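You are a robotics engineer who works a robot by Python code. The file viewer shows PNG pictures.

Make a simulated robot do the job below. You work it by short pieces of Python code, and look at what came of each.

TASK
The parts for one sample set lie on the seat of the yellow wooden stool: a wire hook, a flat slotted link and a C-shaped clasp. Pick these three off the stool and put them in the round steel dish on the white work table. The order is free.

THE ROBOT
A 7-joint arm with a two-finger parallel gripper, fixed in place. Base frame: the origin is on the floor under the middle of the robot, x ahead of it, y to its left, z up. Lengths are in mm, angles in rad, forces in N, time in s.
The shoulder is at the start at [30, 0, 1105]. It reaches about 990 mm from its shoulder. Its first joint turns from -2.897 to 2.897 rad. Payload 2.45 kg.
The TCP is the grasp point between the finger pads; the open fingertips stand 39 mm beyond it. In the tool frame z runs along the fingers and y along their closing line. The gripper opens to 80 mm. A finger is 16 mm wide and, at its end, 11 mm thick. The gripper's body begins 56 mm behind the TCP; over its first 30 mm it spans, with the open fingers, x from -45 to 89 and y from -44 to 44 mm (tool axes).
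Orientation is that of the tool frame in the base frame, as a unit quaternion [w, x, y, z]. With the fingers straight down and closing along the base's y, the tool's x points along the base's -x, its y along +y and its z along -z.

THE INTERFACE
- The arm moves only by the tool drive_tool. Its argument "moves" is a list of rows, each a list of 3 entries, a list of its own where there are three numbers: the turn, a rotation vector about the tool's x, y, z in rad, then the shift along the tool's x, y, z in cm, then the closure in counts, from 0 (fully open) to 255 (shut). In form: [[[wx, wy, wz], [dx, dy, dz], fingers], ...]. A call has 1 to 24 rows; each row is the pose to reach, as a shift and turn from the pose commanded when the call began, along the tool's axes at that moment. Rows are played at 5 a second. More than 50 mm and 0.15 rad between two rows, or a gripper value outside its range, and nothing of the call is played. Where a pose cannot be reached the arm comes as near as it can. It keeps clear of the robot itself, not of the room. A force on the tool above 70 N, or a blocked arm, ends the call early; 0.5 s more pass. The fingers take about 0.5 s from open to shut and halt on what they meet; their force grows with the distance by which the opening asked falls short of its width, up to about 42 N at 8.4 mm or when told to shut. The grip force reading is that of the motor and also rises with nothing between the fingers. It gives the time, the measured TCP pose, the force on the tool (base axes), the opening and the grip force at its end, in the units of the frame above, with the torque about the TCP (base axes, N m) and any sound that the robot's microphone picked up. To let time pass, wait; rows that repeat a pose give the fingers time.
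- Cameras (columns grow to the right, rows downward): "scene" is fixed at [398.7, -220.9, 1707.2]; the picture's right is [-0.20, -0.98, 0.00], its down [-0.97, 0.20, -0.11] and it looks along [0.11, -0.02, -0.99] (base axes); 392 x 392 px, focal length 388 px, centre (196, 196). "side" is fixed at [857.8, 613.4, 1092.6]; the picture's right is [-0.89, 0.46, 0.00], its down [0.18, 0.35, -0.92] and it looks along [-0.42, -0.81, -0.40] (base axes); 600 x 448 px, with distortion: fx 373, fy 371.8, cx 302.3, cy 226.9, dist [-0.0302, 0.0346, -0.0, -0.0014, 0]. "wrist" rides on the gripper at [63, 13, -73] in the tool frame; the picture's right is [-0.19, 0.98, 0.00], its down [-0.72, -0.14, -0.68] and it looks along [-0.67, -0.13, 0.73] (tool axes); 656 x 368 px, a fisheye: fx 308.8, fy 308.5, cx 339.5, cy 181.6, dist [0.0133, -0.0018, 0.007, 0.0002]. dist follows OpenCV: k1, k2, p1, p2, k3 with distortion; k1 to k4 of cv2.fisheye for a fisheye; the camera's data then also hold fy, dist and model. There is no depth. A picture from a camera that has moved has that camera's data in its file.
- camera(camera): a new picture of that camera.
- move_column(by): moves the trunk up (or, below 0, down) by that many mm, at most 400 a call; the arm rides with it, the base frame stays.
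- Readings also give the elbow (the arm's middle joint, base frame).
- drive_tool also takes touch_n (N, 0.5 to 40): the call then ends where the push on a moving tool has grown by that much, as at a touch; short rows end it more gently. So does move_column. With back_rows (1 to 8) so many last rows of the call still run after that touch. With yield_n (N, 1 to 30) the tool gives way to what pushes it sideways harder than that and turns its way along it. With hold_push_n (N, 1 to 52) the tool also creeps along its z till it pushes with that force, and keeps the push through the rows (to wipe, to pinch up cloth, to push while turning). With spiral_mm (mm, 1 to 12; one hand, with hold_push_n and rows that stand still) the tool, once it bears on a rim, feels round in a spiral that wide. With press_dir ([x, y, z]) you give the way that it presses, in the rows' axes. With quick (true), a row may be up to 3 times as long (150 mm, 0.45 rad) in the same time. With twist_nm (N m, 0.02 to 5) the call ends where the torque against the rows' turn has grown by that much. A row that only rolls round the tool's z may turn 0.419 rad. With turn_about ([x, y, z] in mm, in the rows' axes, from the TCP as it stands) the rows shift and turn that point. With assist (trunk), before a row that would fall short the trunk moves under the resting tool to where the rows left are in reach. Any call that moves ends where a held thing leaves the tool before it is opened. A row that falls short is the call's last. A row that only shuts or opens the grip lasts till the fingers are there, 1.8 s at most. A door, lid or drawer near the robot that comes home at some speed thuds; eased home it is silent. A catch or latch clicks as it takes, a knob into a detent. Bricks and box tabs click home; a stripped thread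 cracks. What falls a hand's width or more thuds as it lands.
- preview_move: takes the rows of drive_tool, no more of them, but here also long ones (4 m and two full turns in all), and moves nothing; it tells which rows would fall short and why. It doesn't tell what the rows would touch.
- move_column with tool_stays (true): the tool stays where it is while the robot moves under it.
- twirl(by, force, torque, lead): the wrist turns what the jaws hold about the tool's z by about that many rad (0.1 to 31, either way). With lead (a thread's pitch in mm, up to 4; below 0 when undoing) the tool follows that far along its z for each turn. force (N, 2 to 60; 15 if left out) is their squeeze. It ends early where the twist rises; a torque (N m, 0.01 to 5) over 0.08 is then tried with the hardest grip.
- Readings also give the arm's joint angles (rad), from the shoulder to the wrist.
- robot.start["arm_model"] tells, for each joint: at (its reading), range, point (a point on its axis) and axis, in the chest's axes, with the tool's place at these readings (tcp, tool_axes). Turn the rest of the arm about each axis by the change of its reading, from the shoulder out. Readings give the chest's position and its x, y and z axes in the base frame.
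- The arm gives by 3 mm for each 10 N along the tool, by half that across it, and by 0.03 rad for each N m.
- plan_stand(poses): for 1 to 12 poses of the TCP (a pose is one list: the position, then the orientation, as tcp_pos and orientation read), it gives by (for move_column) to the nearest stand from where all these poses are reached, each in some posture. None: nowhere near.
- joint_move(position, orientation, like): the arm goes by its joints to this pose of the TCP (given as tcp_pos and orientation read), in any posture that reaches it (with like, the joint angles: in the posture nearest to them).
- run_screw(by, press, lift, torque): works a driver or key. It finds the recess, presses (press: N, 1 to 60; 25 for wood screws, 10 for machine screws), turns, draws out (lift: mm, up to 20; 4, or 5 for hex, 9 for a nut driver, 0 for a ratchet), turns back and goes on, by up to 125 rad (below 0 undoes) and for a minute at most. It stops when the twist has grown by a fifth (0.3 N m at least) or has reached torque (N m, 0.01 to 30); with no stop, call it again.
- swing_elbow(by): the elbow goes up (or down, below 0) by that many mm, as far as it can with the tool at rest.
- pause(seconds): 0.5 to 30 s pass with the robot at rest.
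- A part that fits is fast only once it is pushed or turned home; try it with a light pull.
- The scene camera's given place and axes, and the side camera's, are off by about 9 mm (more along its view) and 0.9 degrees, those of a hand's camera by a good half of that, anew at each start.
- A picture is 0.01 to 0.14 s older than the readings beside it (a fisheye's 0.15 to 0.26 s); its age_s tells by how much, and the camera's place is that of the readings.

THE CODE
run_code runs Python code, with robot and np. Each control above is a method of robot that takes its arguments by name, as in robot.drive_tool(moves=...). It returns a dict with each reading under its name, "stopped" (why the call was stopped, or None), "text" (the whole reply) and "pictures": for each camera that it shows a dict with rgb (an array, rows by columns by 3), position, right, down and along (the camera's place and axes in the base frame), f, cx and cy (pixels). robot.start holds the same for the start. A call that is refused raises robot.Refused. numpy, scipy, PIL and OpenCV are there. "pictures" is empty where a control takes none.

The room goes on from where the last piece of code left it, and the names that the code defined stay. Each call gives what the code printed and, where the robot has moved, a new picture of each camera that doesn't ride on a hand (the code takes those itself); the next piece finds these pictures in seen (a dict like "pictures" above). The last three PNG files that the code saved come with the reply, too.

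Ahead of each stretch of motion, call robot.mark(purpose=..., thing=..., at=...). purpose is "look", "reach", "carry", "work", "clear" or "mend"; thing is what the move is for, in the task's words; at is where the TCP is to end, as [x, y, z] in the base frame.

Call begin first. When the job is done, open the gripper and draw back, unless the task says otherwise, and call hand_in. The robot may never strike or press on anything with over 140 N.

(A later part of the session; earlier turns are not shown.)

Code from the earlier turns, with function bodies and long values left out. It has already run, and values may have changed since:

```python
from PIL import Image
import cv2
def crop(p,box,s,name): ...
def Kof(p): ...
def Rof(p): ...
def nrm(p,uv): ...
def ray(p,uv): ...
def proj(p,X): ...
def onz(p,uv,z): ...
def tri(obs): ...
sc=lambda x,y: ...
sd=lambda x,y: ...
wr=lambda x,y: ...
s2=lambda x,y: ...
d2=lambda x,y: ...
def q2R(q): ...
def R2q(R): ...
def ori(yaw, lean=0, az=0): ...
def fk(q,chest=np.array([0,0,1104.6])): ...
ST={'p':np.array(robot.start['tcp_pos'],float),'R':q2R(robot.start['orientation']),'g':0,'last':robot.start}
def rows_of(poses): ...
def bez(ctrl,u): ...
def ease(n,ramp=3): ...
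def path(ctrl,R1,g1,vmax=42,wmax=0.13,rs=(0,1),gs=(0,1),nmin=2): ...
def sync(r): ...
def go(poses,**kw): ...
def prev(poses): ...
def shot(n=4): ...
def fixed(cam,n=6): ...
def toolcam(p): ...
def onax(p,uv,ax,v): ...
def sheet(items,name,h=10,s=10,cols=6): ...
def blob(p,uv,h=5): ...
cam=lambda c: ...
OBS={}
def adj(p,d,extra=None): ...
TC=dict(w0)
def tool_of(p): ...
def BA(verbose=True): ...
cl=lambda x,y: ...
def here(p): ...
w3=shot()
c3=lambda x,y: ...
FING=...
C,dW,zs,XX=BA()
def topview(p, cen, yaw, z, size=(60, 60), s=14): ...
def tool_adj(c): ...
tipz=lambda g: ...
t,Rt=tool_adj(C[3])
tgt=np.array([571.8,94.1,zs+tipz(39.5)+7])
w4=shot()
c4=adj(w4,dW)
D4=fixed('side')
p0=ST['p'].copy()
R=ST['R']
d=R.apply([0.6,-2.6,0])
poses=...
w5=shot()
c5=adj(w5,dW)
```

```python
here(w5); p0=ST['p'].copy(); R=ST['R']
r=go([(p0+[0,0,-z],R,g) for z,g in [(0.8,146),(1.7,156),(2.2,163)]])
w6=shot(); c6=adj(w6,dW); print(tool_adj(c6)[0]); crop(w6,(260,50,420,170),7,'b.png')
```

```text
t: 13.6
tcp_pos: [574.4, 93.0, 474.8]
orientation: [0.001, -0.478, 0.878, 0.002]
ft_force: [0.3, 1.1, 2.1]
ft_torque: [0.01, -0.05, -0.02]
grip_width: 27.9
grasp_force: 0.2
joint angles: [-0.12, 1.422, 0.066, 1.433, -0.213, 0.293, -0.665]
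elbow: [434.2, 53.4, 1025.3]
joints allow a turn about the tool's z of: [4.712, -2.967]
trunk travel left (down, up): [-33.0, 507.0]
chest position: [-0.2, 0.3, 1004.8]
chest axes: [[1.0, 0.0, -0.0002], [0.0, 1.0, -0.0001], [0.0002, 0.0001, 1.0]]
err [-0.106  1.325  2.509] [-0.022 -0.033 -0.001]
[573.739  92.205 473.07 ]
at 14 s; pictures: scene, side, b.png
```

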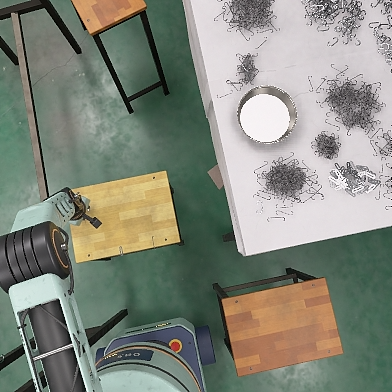

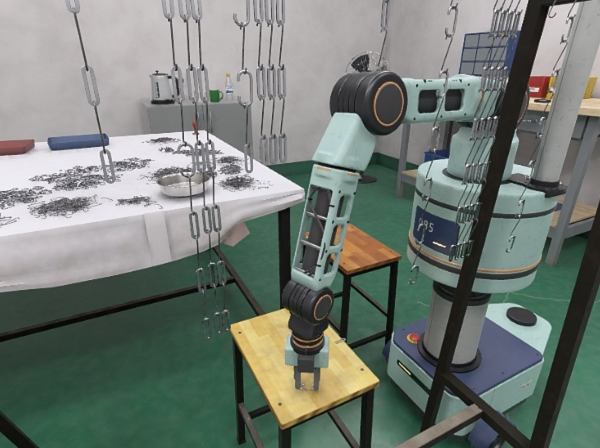

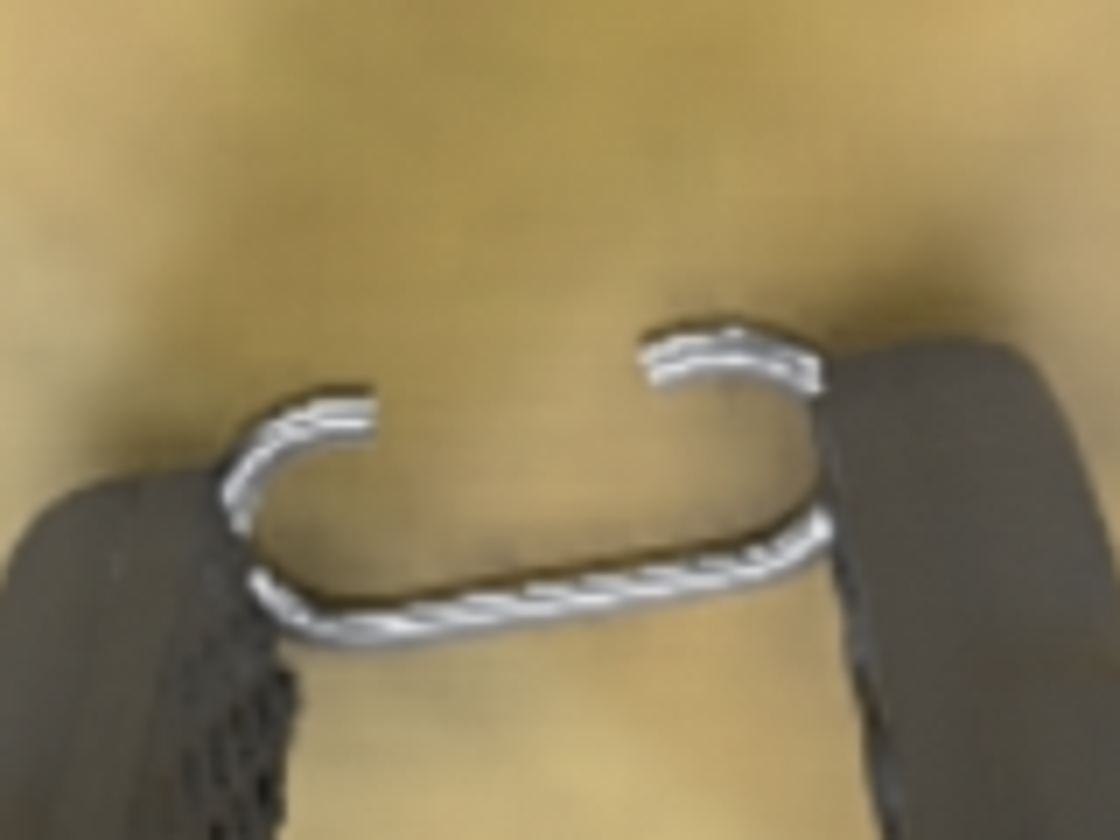

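```python
from scipy.ndimage import gaussian_filter, map_coordinates, binary_erosion, binary_dilation
def yellow(p):
    a=p['rgb'].astype(float); return (a[...,0]>120)&(a[...,0]-a[...,2]>55)
def edge_pts(p,c,A,B,z,n=60,hw=5):
    # sub-pixel yellow/other edge along the projected segment A-B
    out=[]; a=p['rgb'].astype(float); ch=a[...,0]
    for s in np.linspace(0,1,n):
        X=np.r_[A+(B-A)*s,z]; u=proj(c,[X,X+np.r_[(B-A)/np.linalg.norm(B-A),0]]); t=u[1]-u[0]; t/=np.linalg.norm(t); nn=np.array([-t[1],t[0]])
        ss=np.arange(-hw,hw+.01,.25); q=u[0]+ss[:,None]*nn
        if q.min()<2 or q[:,0].max()>653 or q[:,1].max()>365: continue
        v=map_coordinates(ch,[q[:,1],q[:,0]],order=1); lo,hi=v[:4].mean(),v[-4:].mean()
        if abs(hi-lo)<70: continue
        f=(v-lo)/(hi-lo); k=np.argmax(f>.5); e=ss[k-1]+.25*(.5-f[k-1])/(f[k]-f[k-1]); out.append(u[0]+e*nn)
    return np.array(out)
for nm,p in (('w3',w3),('w4',w4),('w5',w5),('w6',w6)):
    c=adj(p,dW); t=tool_adj(c)[0]
    e1=onz(c,edge_pts(p,c,XX['c_farL'][:2],XX['c_farL'][:2]+[-1,-170],zs),zs); e2=onz(c,edge_pts(p,c,XX['c_farL'][:2],XX['c_nearL'][:2],zs),zs)
    print(nm,t,np.median(e1[:,0]),np.median(e2[:,1]),len(e1),len(e2))
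for q in ([-0.126, 1.349, 0.065, 1.511, -0.208, 0.286, -0.66],[-0.127, 1.407, 0.065, 1.454, -0.209, 0.288, -0.66],[-0.12, 1.419, 0.066, 1.436, -0.213, 0.293, -0.665],[-0.12, 1.422, 0.066, 1.433, -0.213, 0.293, -0.665]): print(fk(q,np.array([0,0,1004.3]))[0])
T=adj(TC,dW)
for nm,a in (('w3',[c3(78,445),c3(966,291)]),('w5',[c3(125,453),c3(922,312)]),('w6',[c3(222,470),c3(822,358)])): print(nm,onax(T,a,0,7.38))
print(onax(T,[c3(171,660),c3(212,660),c3(300,680)],0,-7.38))
Image.fromarray(np.vstack([w5['rgb'],w6['rgb']])).resize((1312,1472),Image.BICUBIC).save('a.png')
D6=fixed('side'); crop(D6,(285,365,330,405),20,'c.png')
Image.fromarray(np.clip(128+3*(w6['rgb'].astype(int)-w5['rgb']),0,255).astype(np.uint8)).resize((1312,736)).save('b.png')
```

```text
w3 [568.506  95.715 502.558] 658.6975330552547 150.2403358258959 45 52
w4 [571.487  95.853 480.732] 661.8192109602846 150.5786586792172 44 28
w5 [574.506  91.675 474.491] 659.8479983250427 148.67341583367573 42 30
w6 [573.739  92.205 473.07 ] 658.0389829637625 147.9338580789537 42 13
[568.629  96.011 503.967]
[569.912  96.459 480.305]
[573.207  93.094 476.306]
[573.275  93.09  475.085]
w3 [[  7.38  -22.549  27.569]
 [  7.38   22.446  27.213]]
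w5 [[  7.38  -19.67   25.676]
 [  7.38   20.056  25.717]]
w6 [[  7.38  -14.095  22.001]
 [  7.38   14.873  22.671]]
[[ -7.38  -22.26   28.448]
 [ -7.38  -19.785  27.734]
 [ -7.38  -14.47   24.437]]
at 14 s; pictures: a.png, c.png, b.png
```

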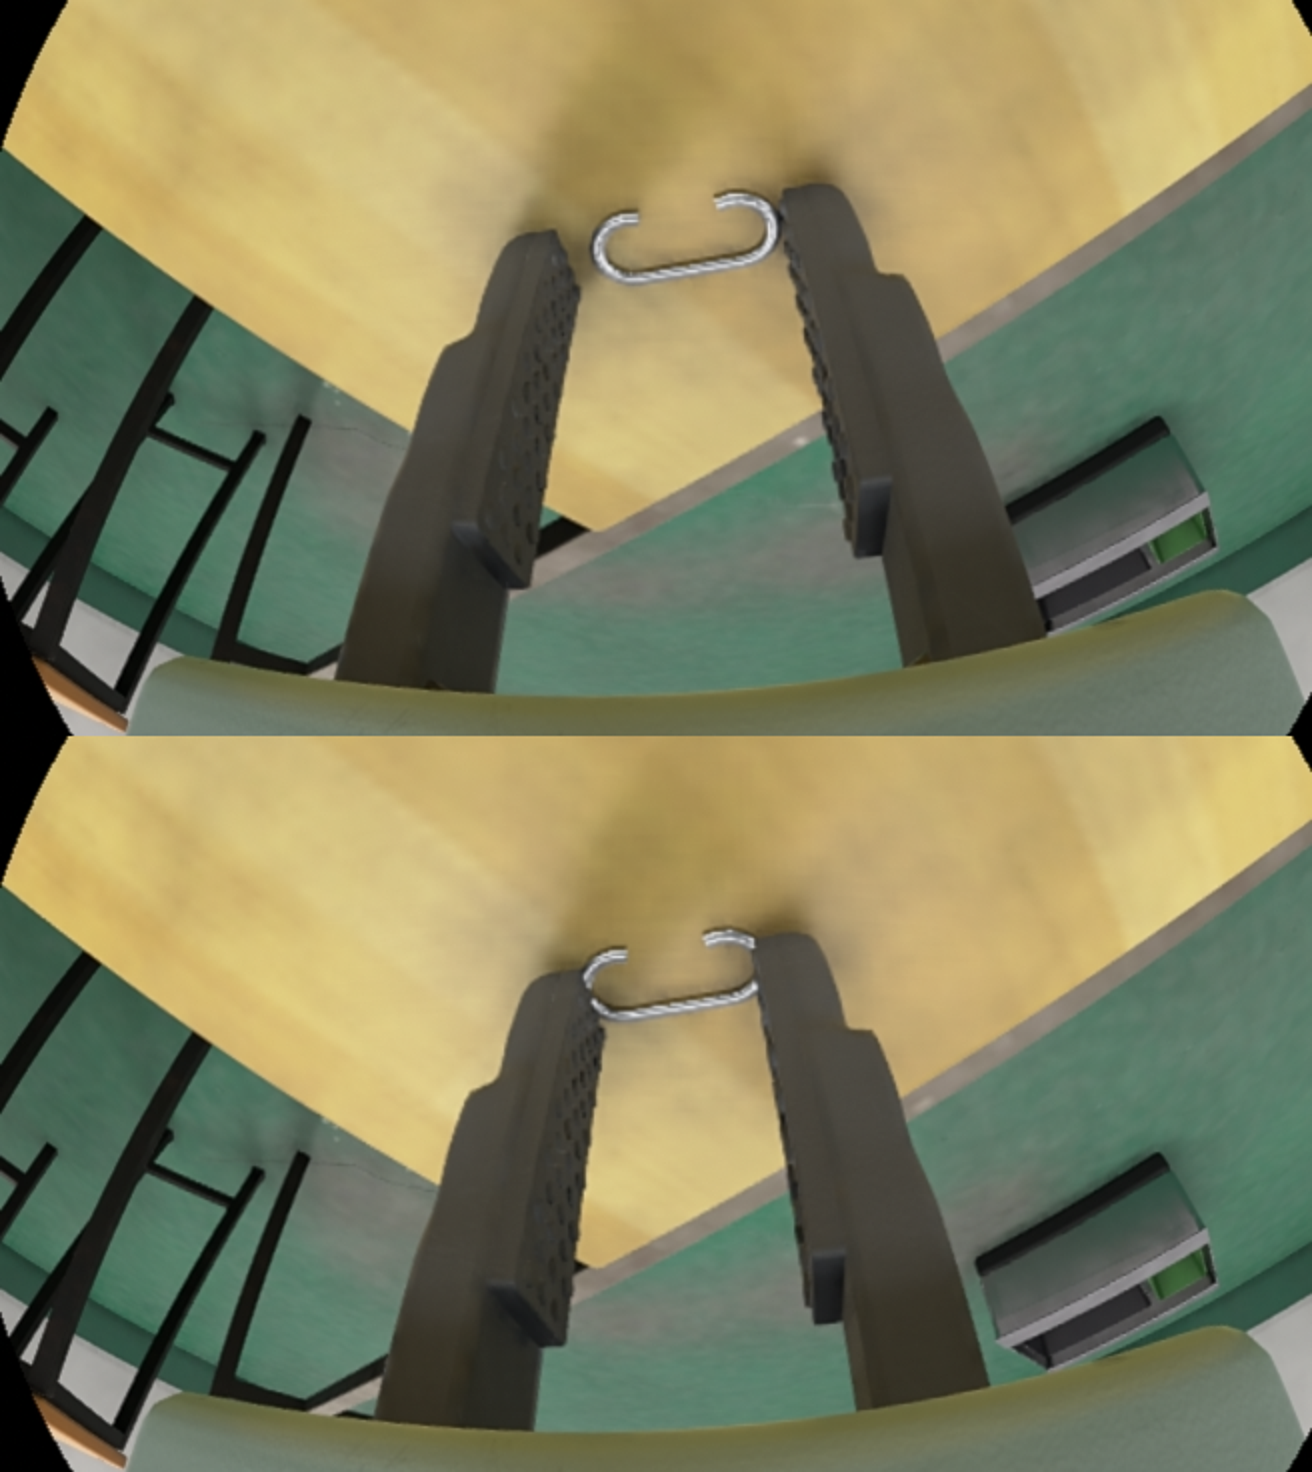

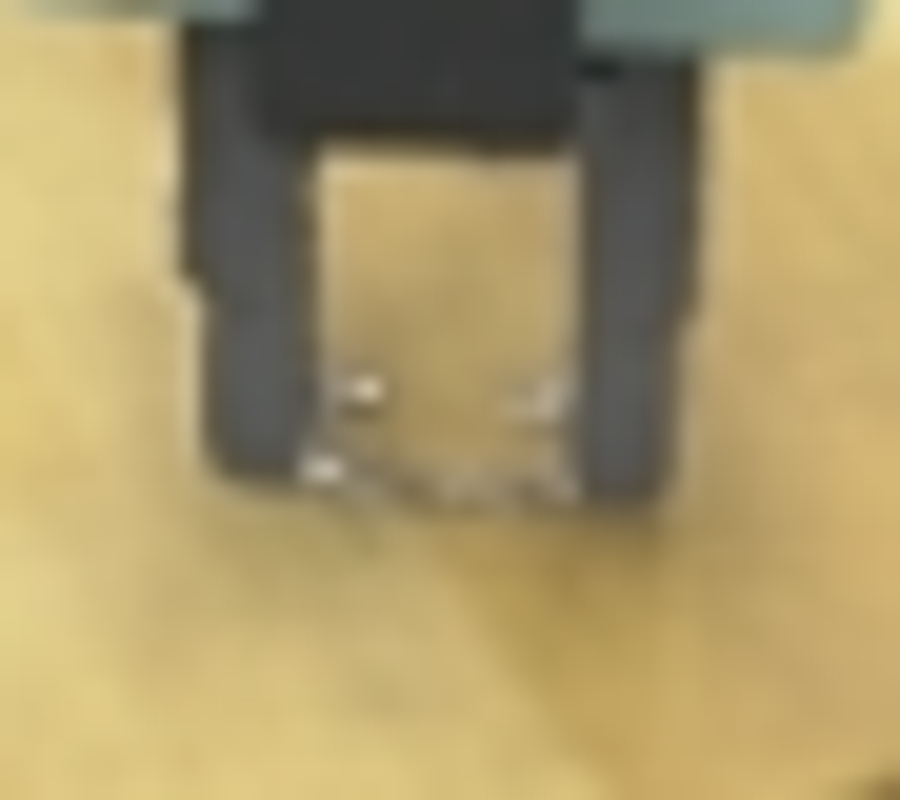

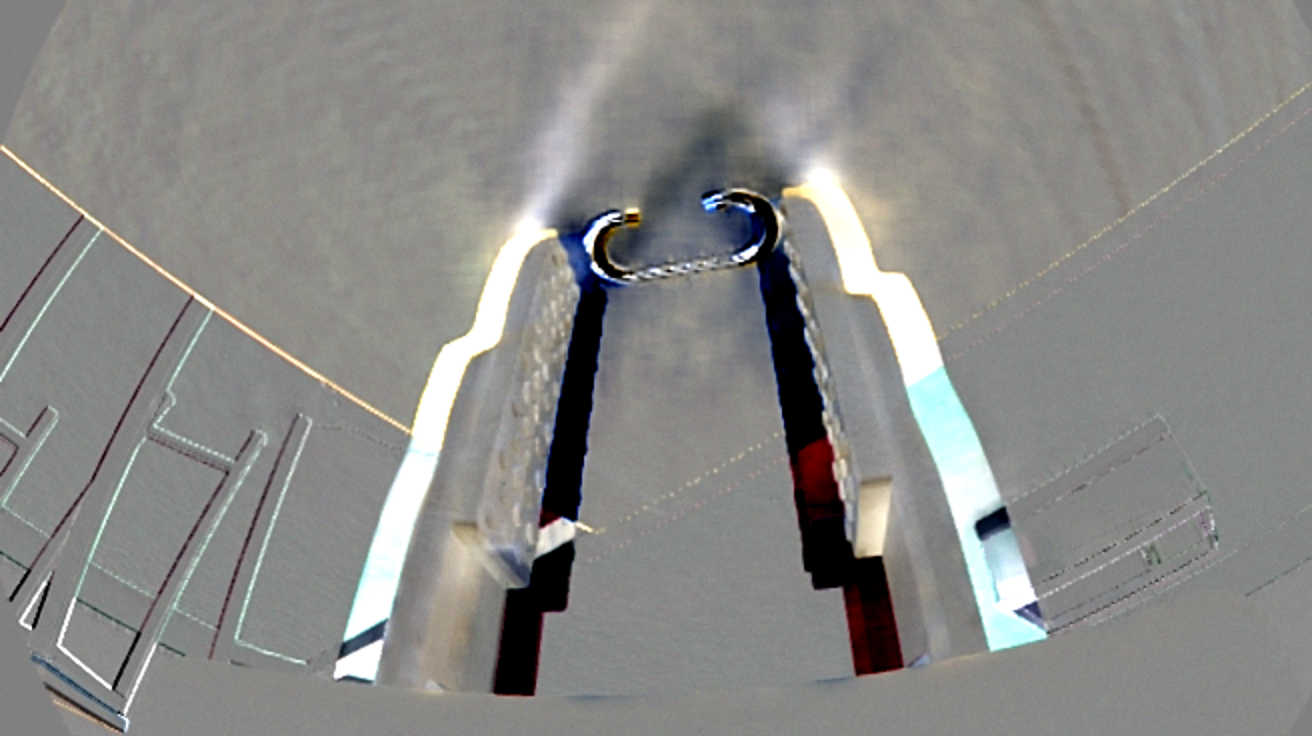

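```python
robot.mark(purpose='mend',thing='C-shaped clasp',at=[573.5,92.5,474])
p0=ST['p'].copy(); R=ST['R']; print(p0)
r=go([(p0+[0,0,z],R,g) for z,g in [(3,163),(4.5,146),(5,133)]])
w7=shot(); crop(w7,(260,50,420,170),7,'b.png')
```

```text
[574.506  91.675 472.291]
t: 14.4
tcp_pos: [573.7, 93.3, 479.5]
orientation: [0.001, -0.478, 0.878, 0.003]
ft_force: [-0.3, 0.3, -0.3]
ft_torque: [-0.01, 0.0, 0.0]
grip_width: 37.8
grasp_force: 0.1
joint angles: [-0.12, 1.414, 0.065, 1.44, -0.213, 0.295, -0.665]
elbow: [433.6, 53.4, 1029.5]
joints allow a turn about the tool's z of: [4.712, -2.967]
trunk travel left (down, up): [-33.0, 507.0]
chest position: [-0.2, 0.3, 1004.8]
chest axes: [[1.0, -0.0002, -0.0003], [0.0002, 1.0, -0.0001], [0.0003, 0.0001, 1.0]]
err [-0.806  1.625  2.209] [ 0.079  0.022 -0.001]
at 14 s; pictures: scene, side, b.png
```

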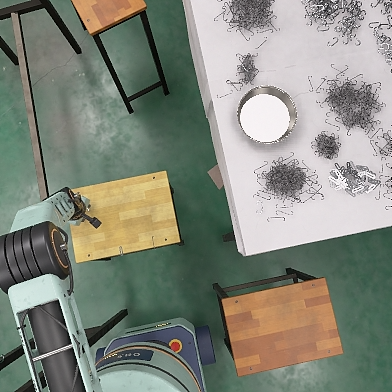

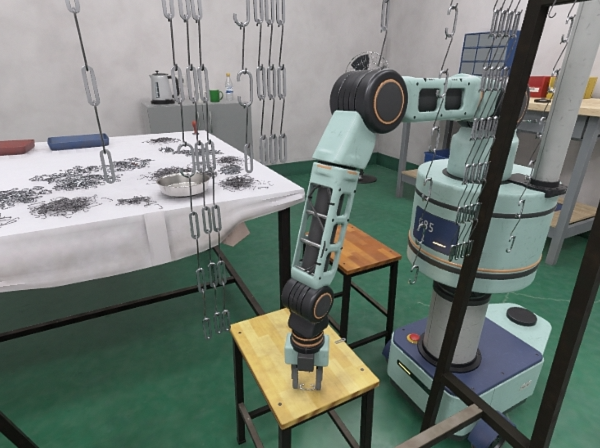

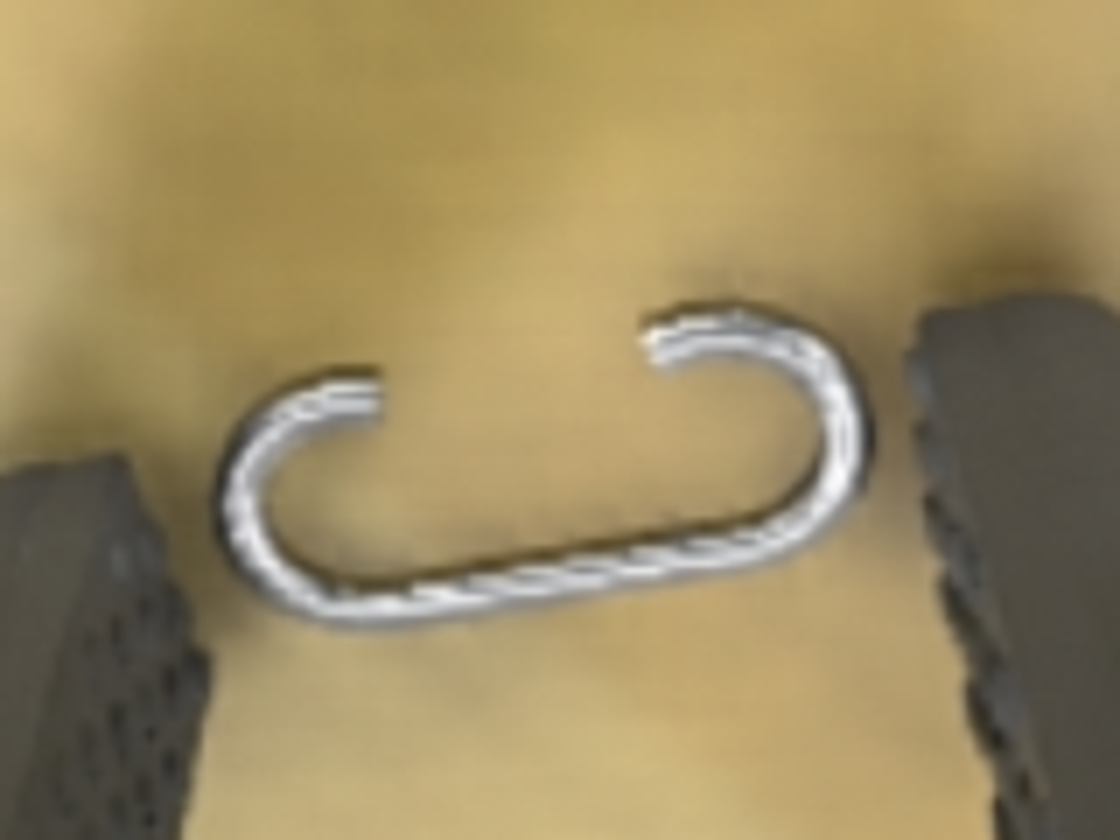

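```python
r=go([(p0+[0,0,z],R,133) for z in [3,1,-0.5,-1.6]])
w8=shot(); crop(w8,(260,50,420,170),7,'b.png')
```

```text
t: 15.5
tcp_pos: [573.7, 92.7, 476.8]
orientation: [0.001, -0.479, 0.878, 0.001]
ft_force: [-1.1, -1.3, 7.5]
ft_torque: [-0.05, 0.01, 0.01]
grip_width: 37.3
grasp_force: 0.1
joint angles: [-0.122, 1.421, 0.063, 1.433, -0.213, 0.295, -0.661]
elbow: [435.6, 49.8, 1025.0]
joints allow a turn about the tool's z of: [4.712, -2.967]
trunk travel left (down, up): [-33.0, 507.0]
chest position: [-0.5, 0.2, 1004.9]
chest axes: [[1.0, -0.0002, 0.0], [0.0002, 1.0, 0.0], [0.0, 0.0, 1.0]]
err [-0.806  1.025  6.109] [-0.122 -0.088  0.1  ]
at 15 s; pictures: scene, side, b.png
```

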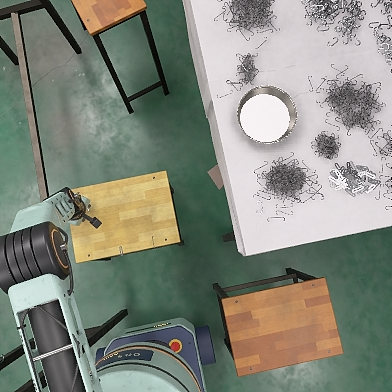

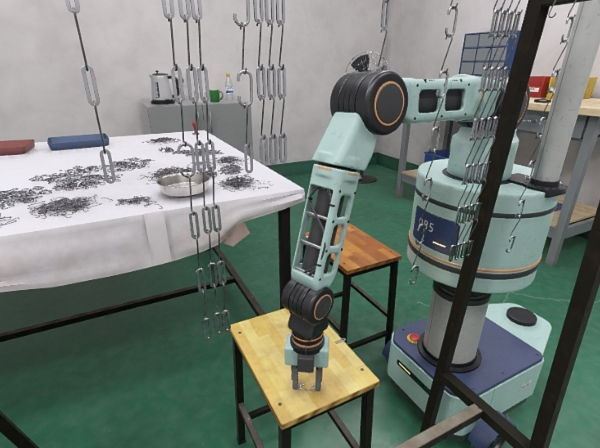

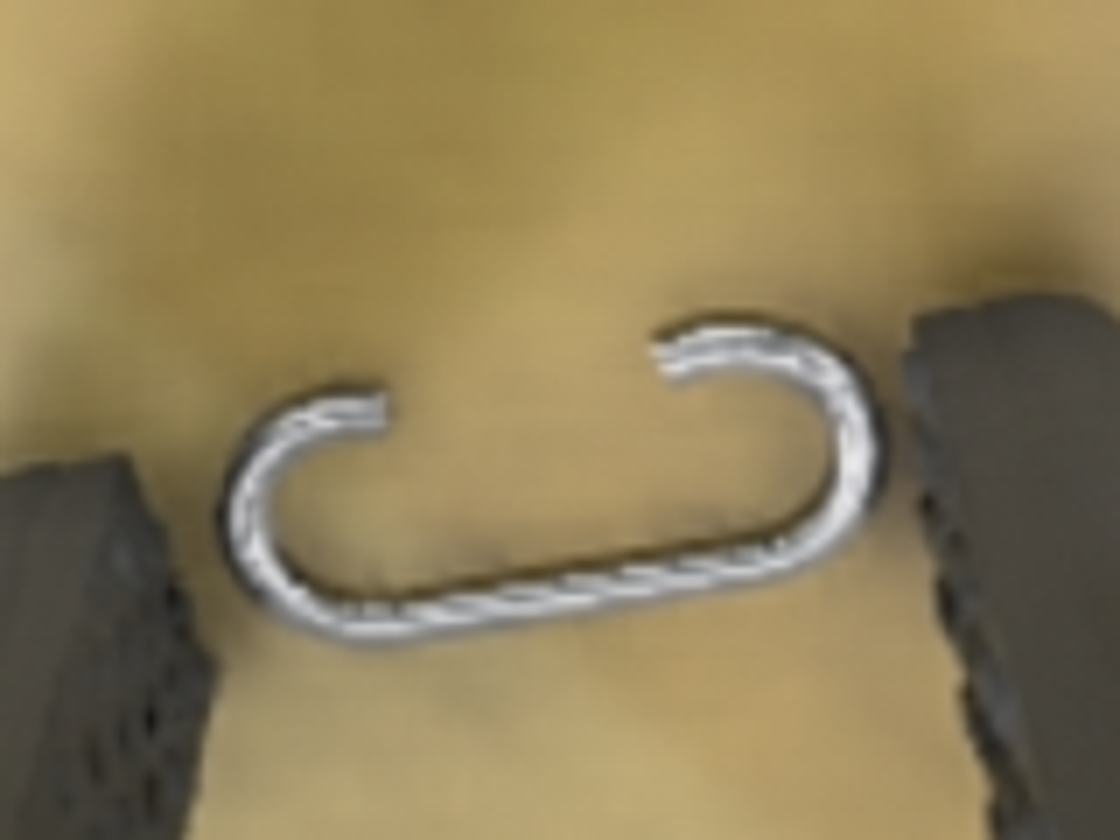

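```python
r=go([(p0+[0,0,z],R,g) for z,g in [(-2.4,143),(-3.0,153),(-3.4,163)]])
w9=shot(); crop(w9,(260,50,420,170),7,'b.png')
```

```text
t: 16.9
tcp_pos: [574.2, 93.2, 473.7]
orientation: [0.0, -0.48, 0.878, 0.0]
ft_force: [-2.1, 0.2, 8.4]
ft_torque: [-0.02, 0.04, 0.0]
grip_width: 33.0
grasp_force: 17.8
joint angles: [-0.122, 1.424, 0.063, 1.426, -0.213, 0.297, -0.663]
elbow: [431.7, 53.2, 1025.5]
joints allow a turn about the tool's z of: [4.712, -2.967]
trunk travel left (down, up): [-33.0, 507.0]
chest position: [-0.7, 0.2, 1004.8]
chest axes: [[1.0, 0.0005, 0.0001], [-0.0005, 1.0, 0.0], [-0.0001, 0.0, 1.0]]
err [-0.306  1.525  4.809] [-0.278 -0.042  0.2  ]
at 17 s; pictures: scene, side, b.png
```

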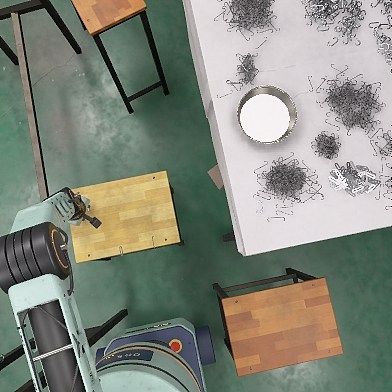

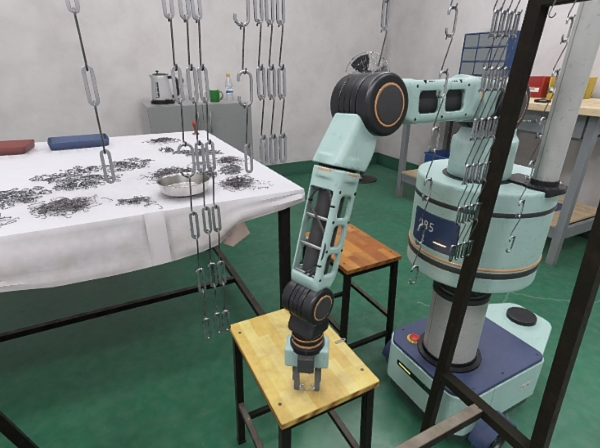

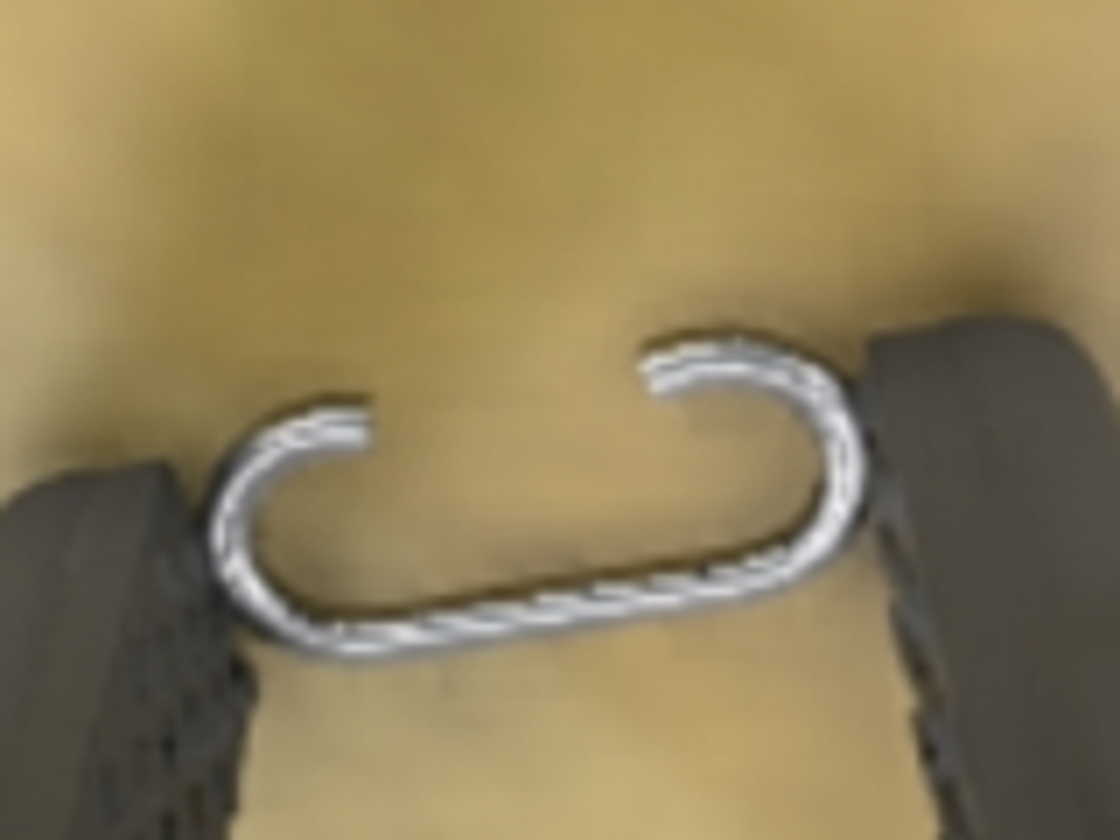

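```python
ST['p']=ST['p']+[-0.7,1.2,1.8]
dish=np.array([677,-468.]); rad=np.array([np.cos(np.radians(-35)),np.sin(np.radians(-35))]); tan=np.array([-rad[1],rad[0]])
Rd=ori(-35,17,-35)
def tcp_for(tip,R,g): return np.array(tip,float)-R.apply([0,0,tipz(g)])
tipz=lambda g:25.7+(g-38.1)*0.32
place1=tcp_for(np.r_[dish+10*rad,745],Rd,33); print(place1)
print(robot.plan_stand(poses=[list(place1)+R2q(Rd)])['text'])
robot.mark(purpose='carry',thing='C-shaped clasp',at=place1.tolist())
p0=ST['p'].copy()
r=go([(p0+[0,0,z],ST['R'],163) for z in (4,10,20,32)])
w10=shot(); crop(w10,(260,50,420,170),7,'b.png')
hov=place1+[0,0,75]
pp=path([[572,88,800],[560,-60,900],[hov[0]-30,hov[1]+60,930],hov],Rd,163,vmax=44,rs=(0.08,0.9))
print(len(pp)); print(np.array([p[0] for p in pp]).round(0)); prev(pp)
```

```text
[ 679.427 -469.7    768.016]
by: 0.0
t: 18.2
tcp_pos: [573.8, 93.7, 501.3]
orientation: [0.0, -0.48, 0.878, 0.0]
ft_force: [0.8, -0.8, 0.1]
ft_torque: [-0.04, 0.01, 0.0]
grip_width: 33.0
grasp_force: 0.0
joint angles: [-0.12, 1.356, 0.065, 1.492, -0.215, 0.3, -0.661]
elbow: [429.6, 51.3, 1053.0]
joints allow a turn about the tool's z of: [4.712, -2.967]
trunk travel left (down, up): [-33.0, 507.0]
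chest position: [1.1, 0.5, 1005.6]
chest axes: [[1.0, 0.0002, -0.0004], [-0.0002, 1.0, -0.0001], [0.0004, 0.0001, 1.0]]
err [-0.006  0.825 -1.391] [-0.278 -0.042  0.2  ]
22
[[ 574.   93.  511.]
 [ 574.   92.  534.]
 [ 573.   89.  570.]
 [ 573.   82.  612.]
 [ 573.   71.  653.]
 [ 573.   56.  693.]
 [ 574.   35.  730.]
 [ 576.    9.  764.]
 [ 579.  -21.  793.]
 [ 583.  -55.  818.]
 [ 588.  -92.  839.]
 [ 594. -130.  856.]
 [ 601. -170.  869.]
 [ 609. -211.  878.]
 [ 618. -252.  885.]
 [ 627. -293.  888.]
 [ 637. -334.  888.]
 [ 648. -375.  885.]
 [ 660. -415.  876.]
 [ 670. -448.  863.]
 [ 677. -465.  849.]
 [ 679. -470.  843.]]
every row is in reach
at 18 s; pictures: scene, side, b.png
```

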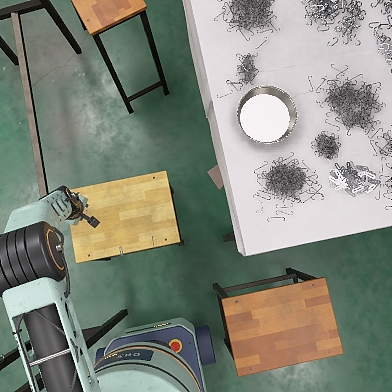

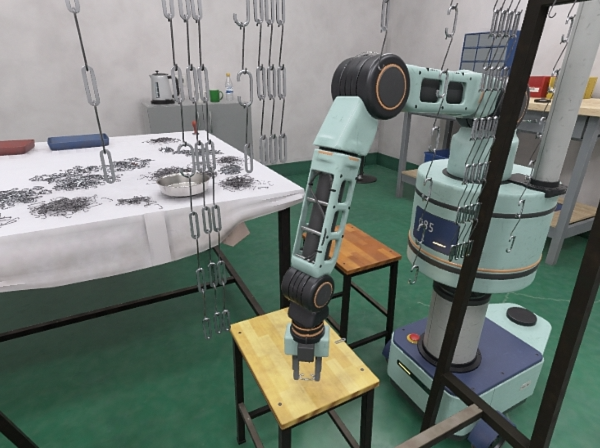

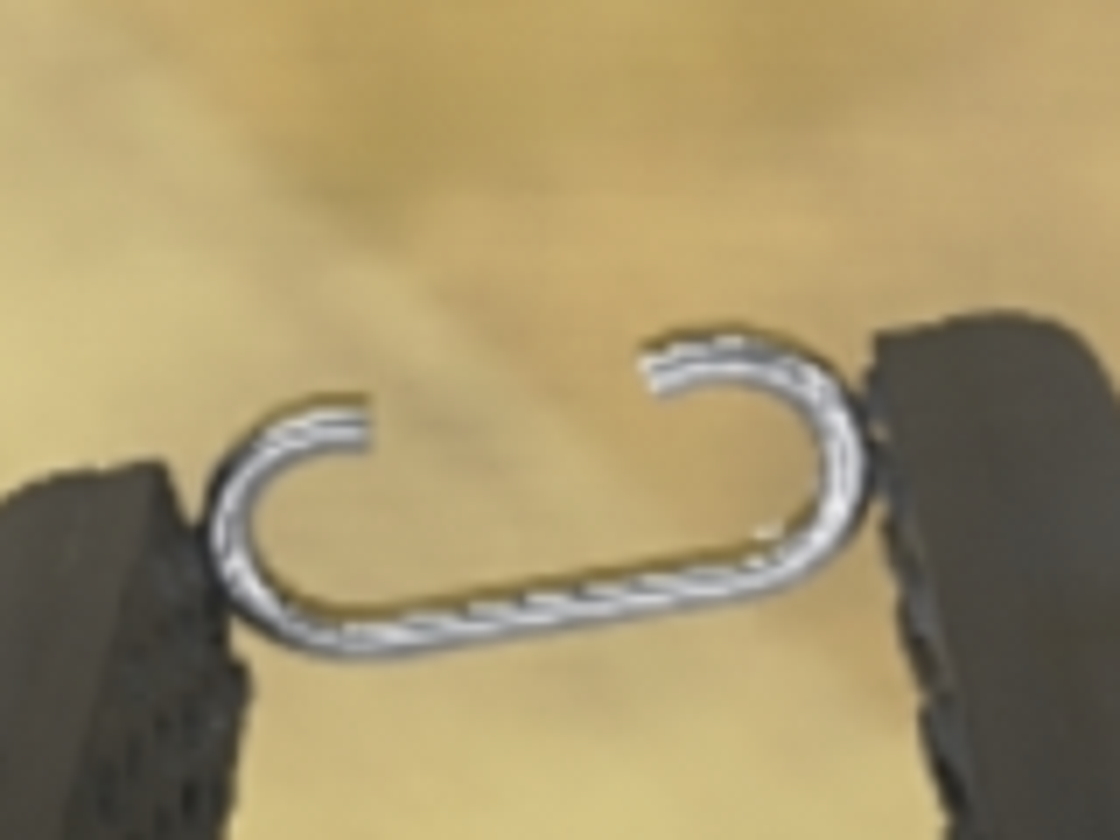

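```python
r=go(pp)
w11=shot(); crop(w11,(0,0,656,368),2,'a.png'); D11=fixed('side'); crop(D11,(140,110,260,220),7,'b.png')
```

```text
t: 19.1
tcp_pos: [573.3, 90.8, 534.6]
orientation: [-0.001, -0.48, 0.877, 0.0]
ft_force: [0.2, 0.2, 0.5]
ft_torque: [0.0, 0.03, -0.01]
grip_width: 28.5
grasp_force: 0.0
joint angles: [-0.113, 1.279, 0.068, 1.559, -0.216, 0.311, -0.661]
elbow: [429.7, 48.6, 1083.5]
joints allow a turn about the tool's z of: [4.712, -2.967]
trunk travel left (down, up): [-33.0, 507.0]
chest position: [1.1, 0.5, 1005.6]
chest axes: [[1.0, 0.0003, -0.0004], [-0.0003, 1.0, 0.0], [0.0004, 0.0, 1.0]]
stopped in row 3: the held thing left the tool; the commanded pose is now the measured one
err [-106.127  560.5   -308.416] [-3.646 18.739 91.642]
at 19 s; pictures: scene, side, a.png, b.png
```

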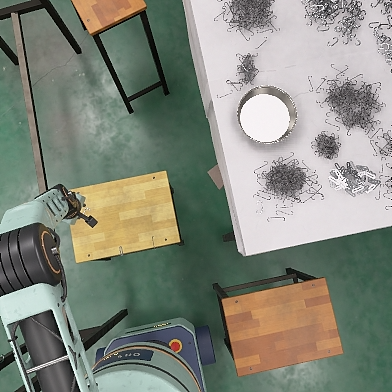

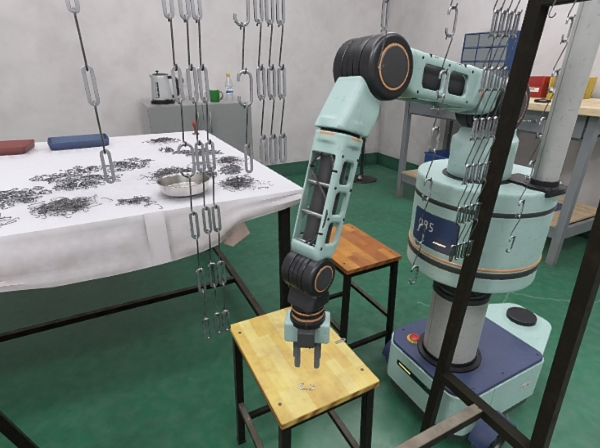

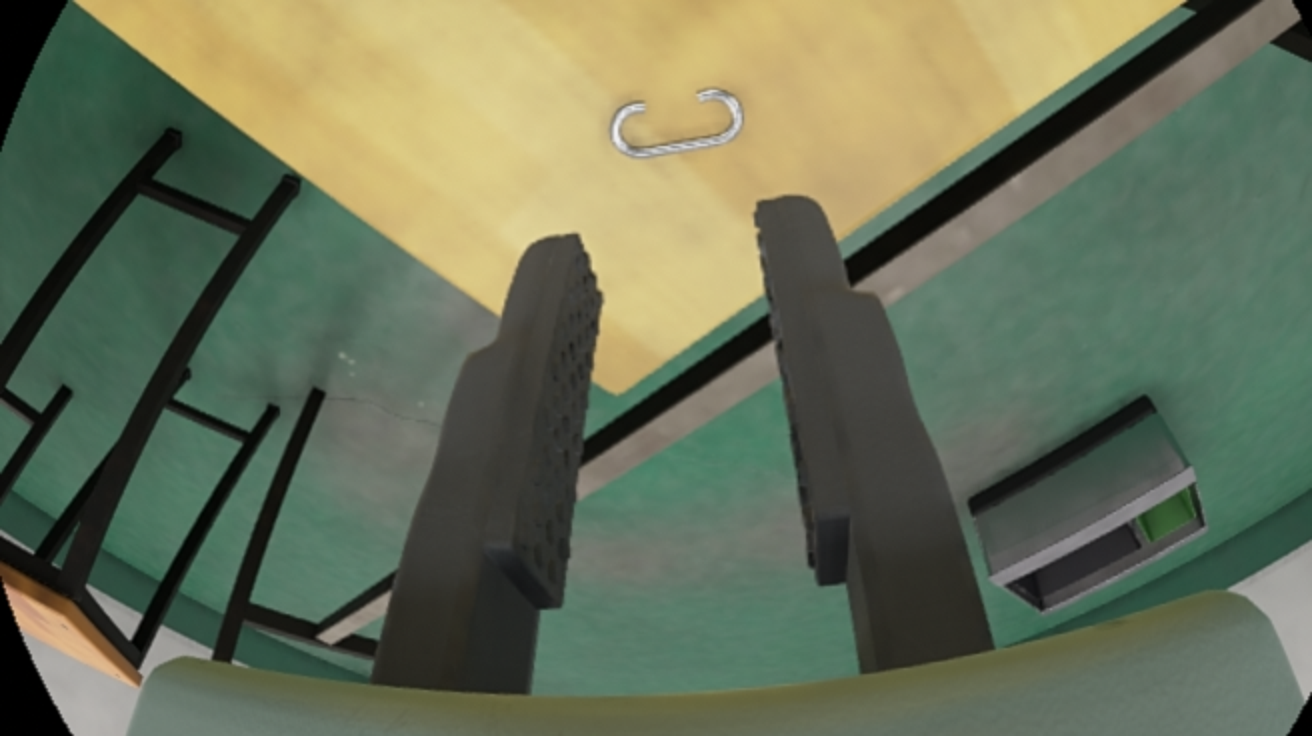

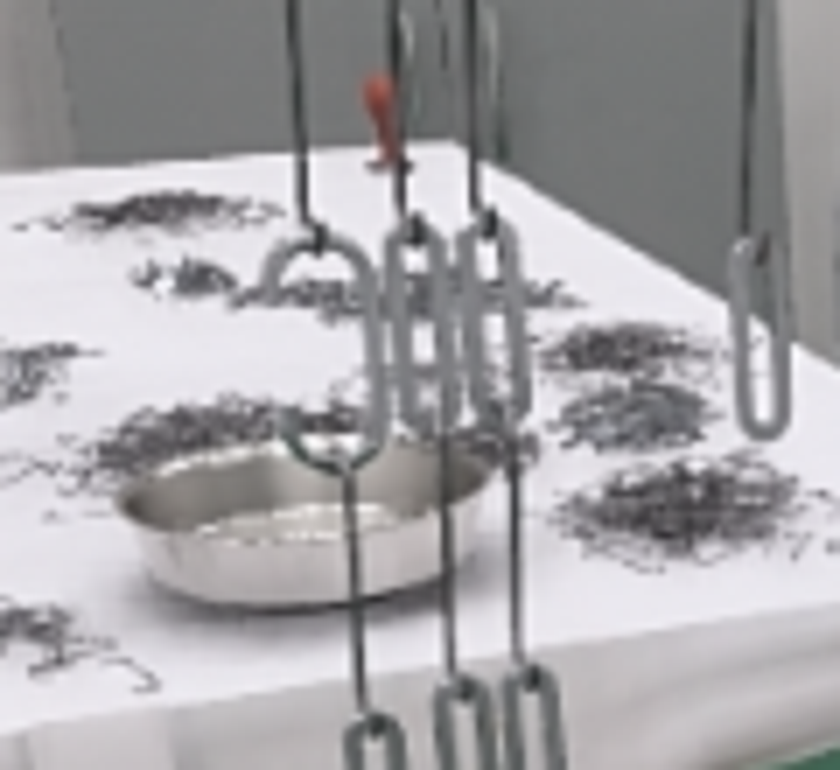

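```python
w12=shot(); c=adj(w12,dW); t=tool_adj(c)[0]; print(t, fk(ST['last']['joint angles'],np.array([0,0,1004.3]))[0])
ZS=449.5
Image.fromarray(topview(c,t,57,ZS+1.3,(60,40))).save('a.png')
Image.fromarray(np.clip(128+3*(w10['rgb'].astype(int)-w9['rgb']),0,255).astype(np.uint8)[60:330,180:500]).resize((1280,1080),Image.BICUBIC).save('b.png')
D12=fixed('side'); crop(D12,(270,330,350,410),10,'c.png')
e1=onz(c,edge_pts(w12,c,XX['c_farL'][:2],XX['c_farL'][:2]+[-1,-170],ZS),ZS); e2=onz(c,edge_pts(w12,c,XX['c_farL'][:2],XX['c_nearL'][:2],ZS),ZS); print(np.median(e1[:,0]),np.median(e2[:,1]))
```

```text
[574.075  90.605 534.064] [572.43   89.545 535.399]
658.9910976049878 149.491739516054
at 19 s; pictures: a.png, b.png, c.png
```

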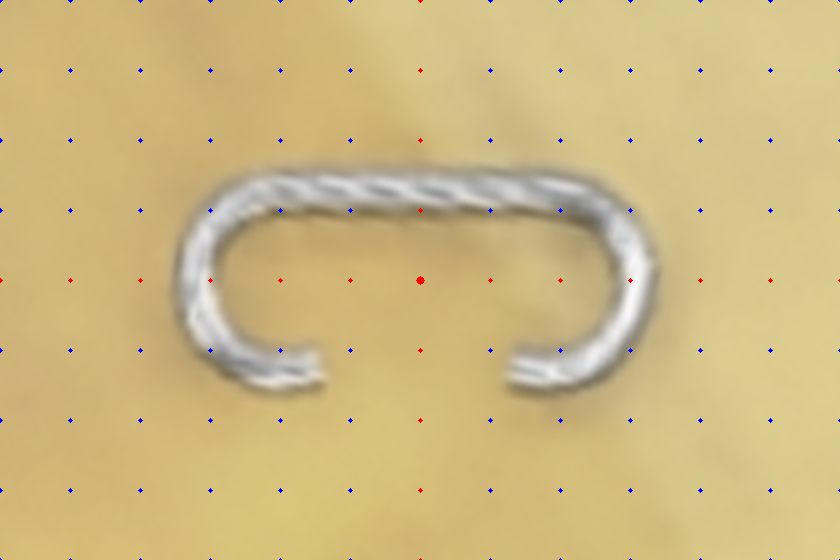

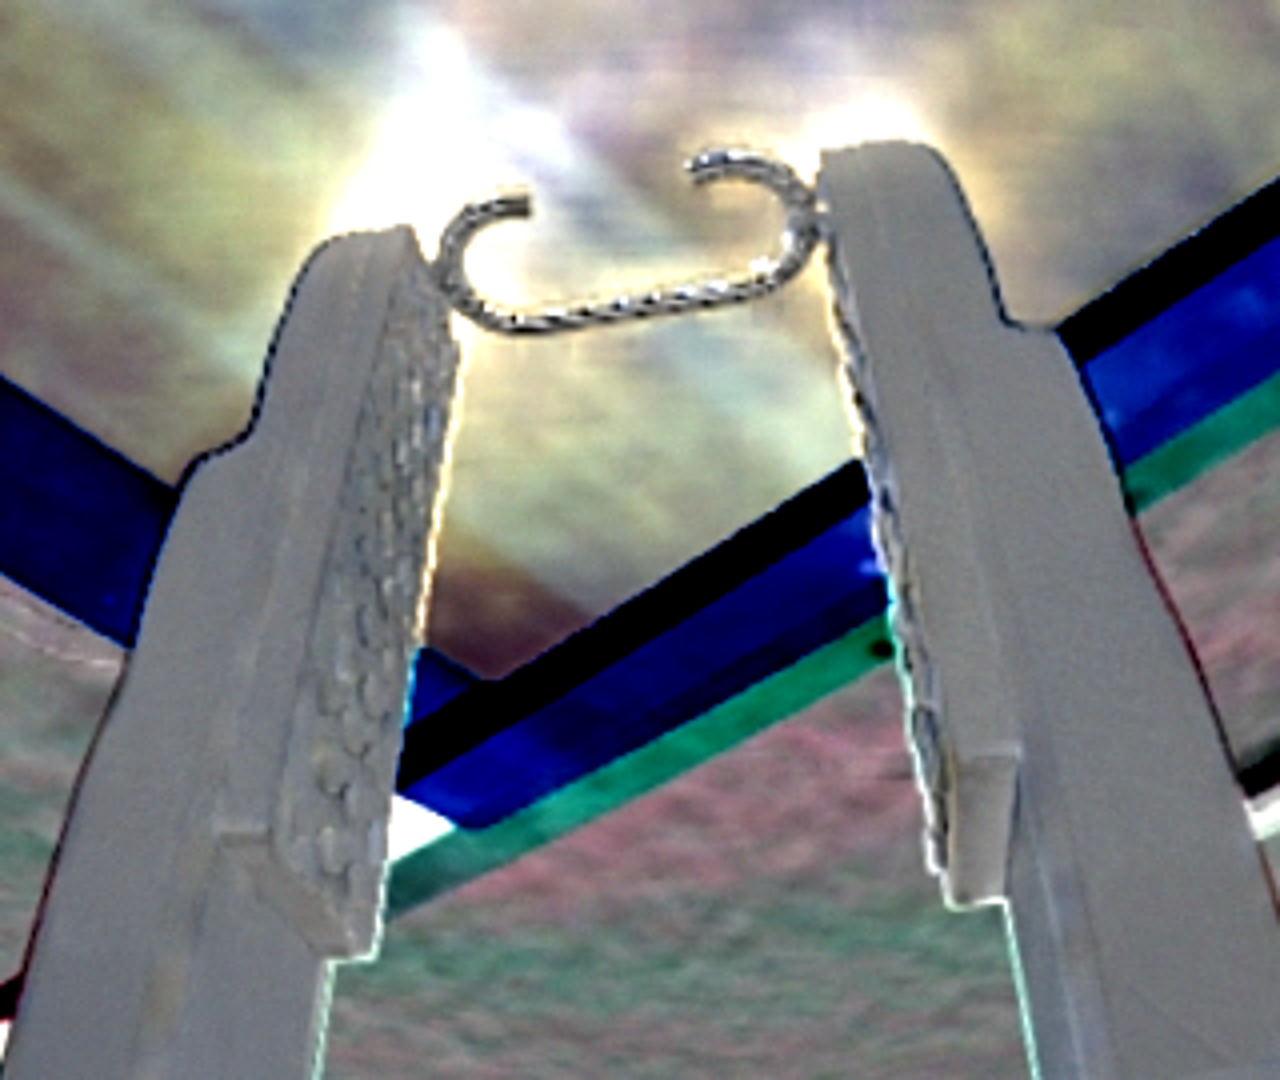

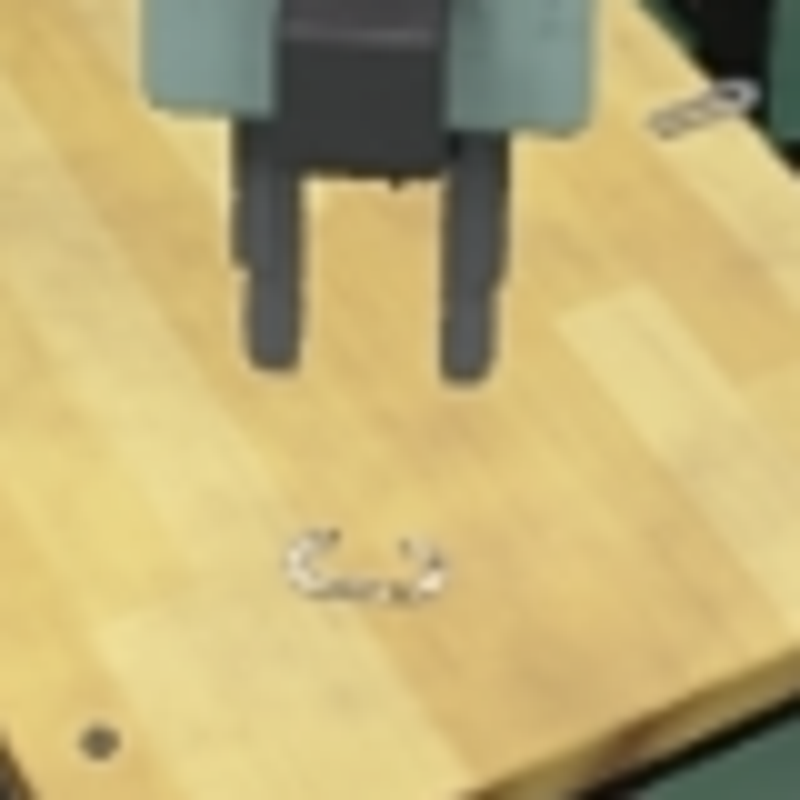

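```python
ST['p']=np.array([573.7,90.5,534.5]); ST['g']=163
robot.mark(purpose='mend',thing='C-shaped clasp',at=[573.6,90.6,474])
r=go(path([[573.6,90.6,481]],ori(56.8),132,vmax=20,gs=(0,0.4)))
w13=shot(); c=adj(w13,dW); t=tool_adj(c)[0]; print(t)
Image.fromarray(topview(c,t,57,ZS+1.3,(60,40))).save('a.png'); crop(w13,(260,50,420,170),7,'b.png')
```

```text
t: 20.5
tcp_pos: [573.0, 91.1, 480.6]
orientation: [-0.001, -0.476, 0.879, 0.001]
ft_force: [-0.2, 0.5, 0.2]
ft_torque: [-0.01, -0.01, -0.01]
grip_width: 38.2
grasp_force: 0.1
joint angles: [-0.12, 1.407, 0.063, 1.45, -0.218, 0.293, -0.654]
elbow: [431.3, 52.1, 1035.1]
joints allow a turn about the tool's z of: [4.712, -2.967]
trunk travel left (down, up): [-33.0, 507.0]
chest position: [1.0, 0.5, 1005.6]
chest axes: [[1.0, -0.0003, -0.0003], [0.0003, 1.0, -0.0001], [0.0003, 0.0001, 1.0]]
err [-0.6  0.5 -0.4] [0.046 0.155 0.073]
[572.352  92.435 478.466]
at 21 s; pictures: scene, side, a.png, b.png
```

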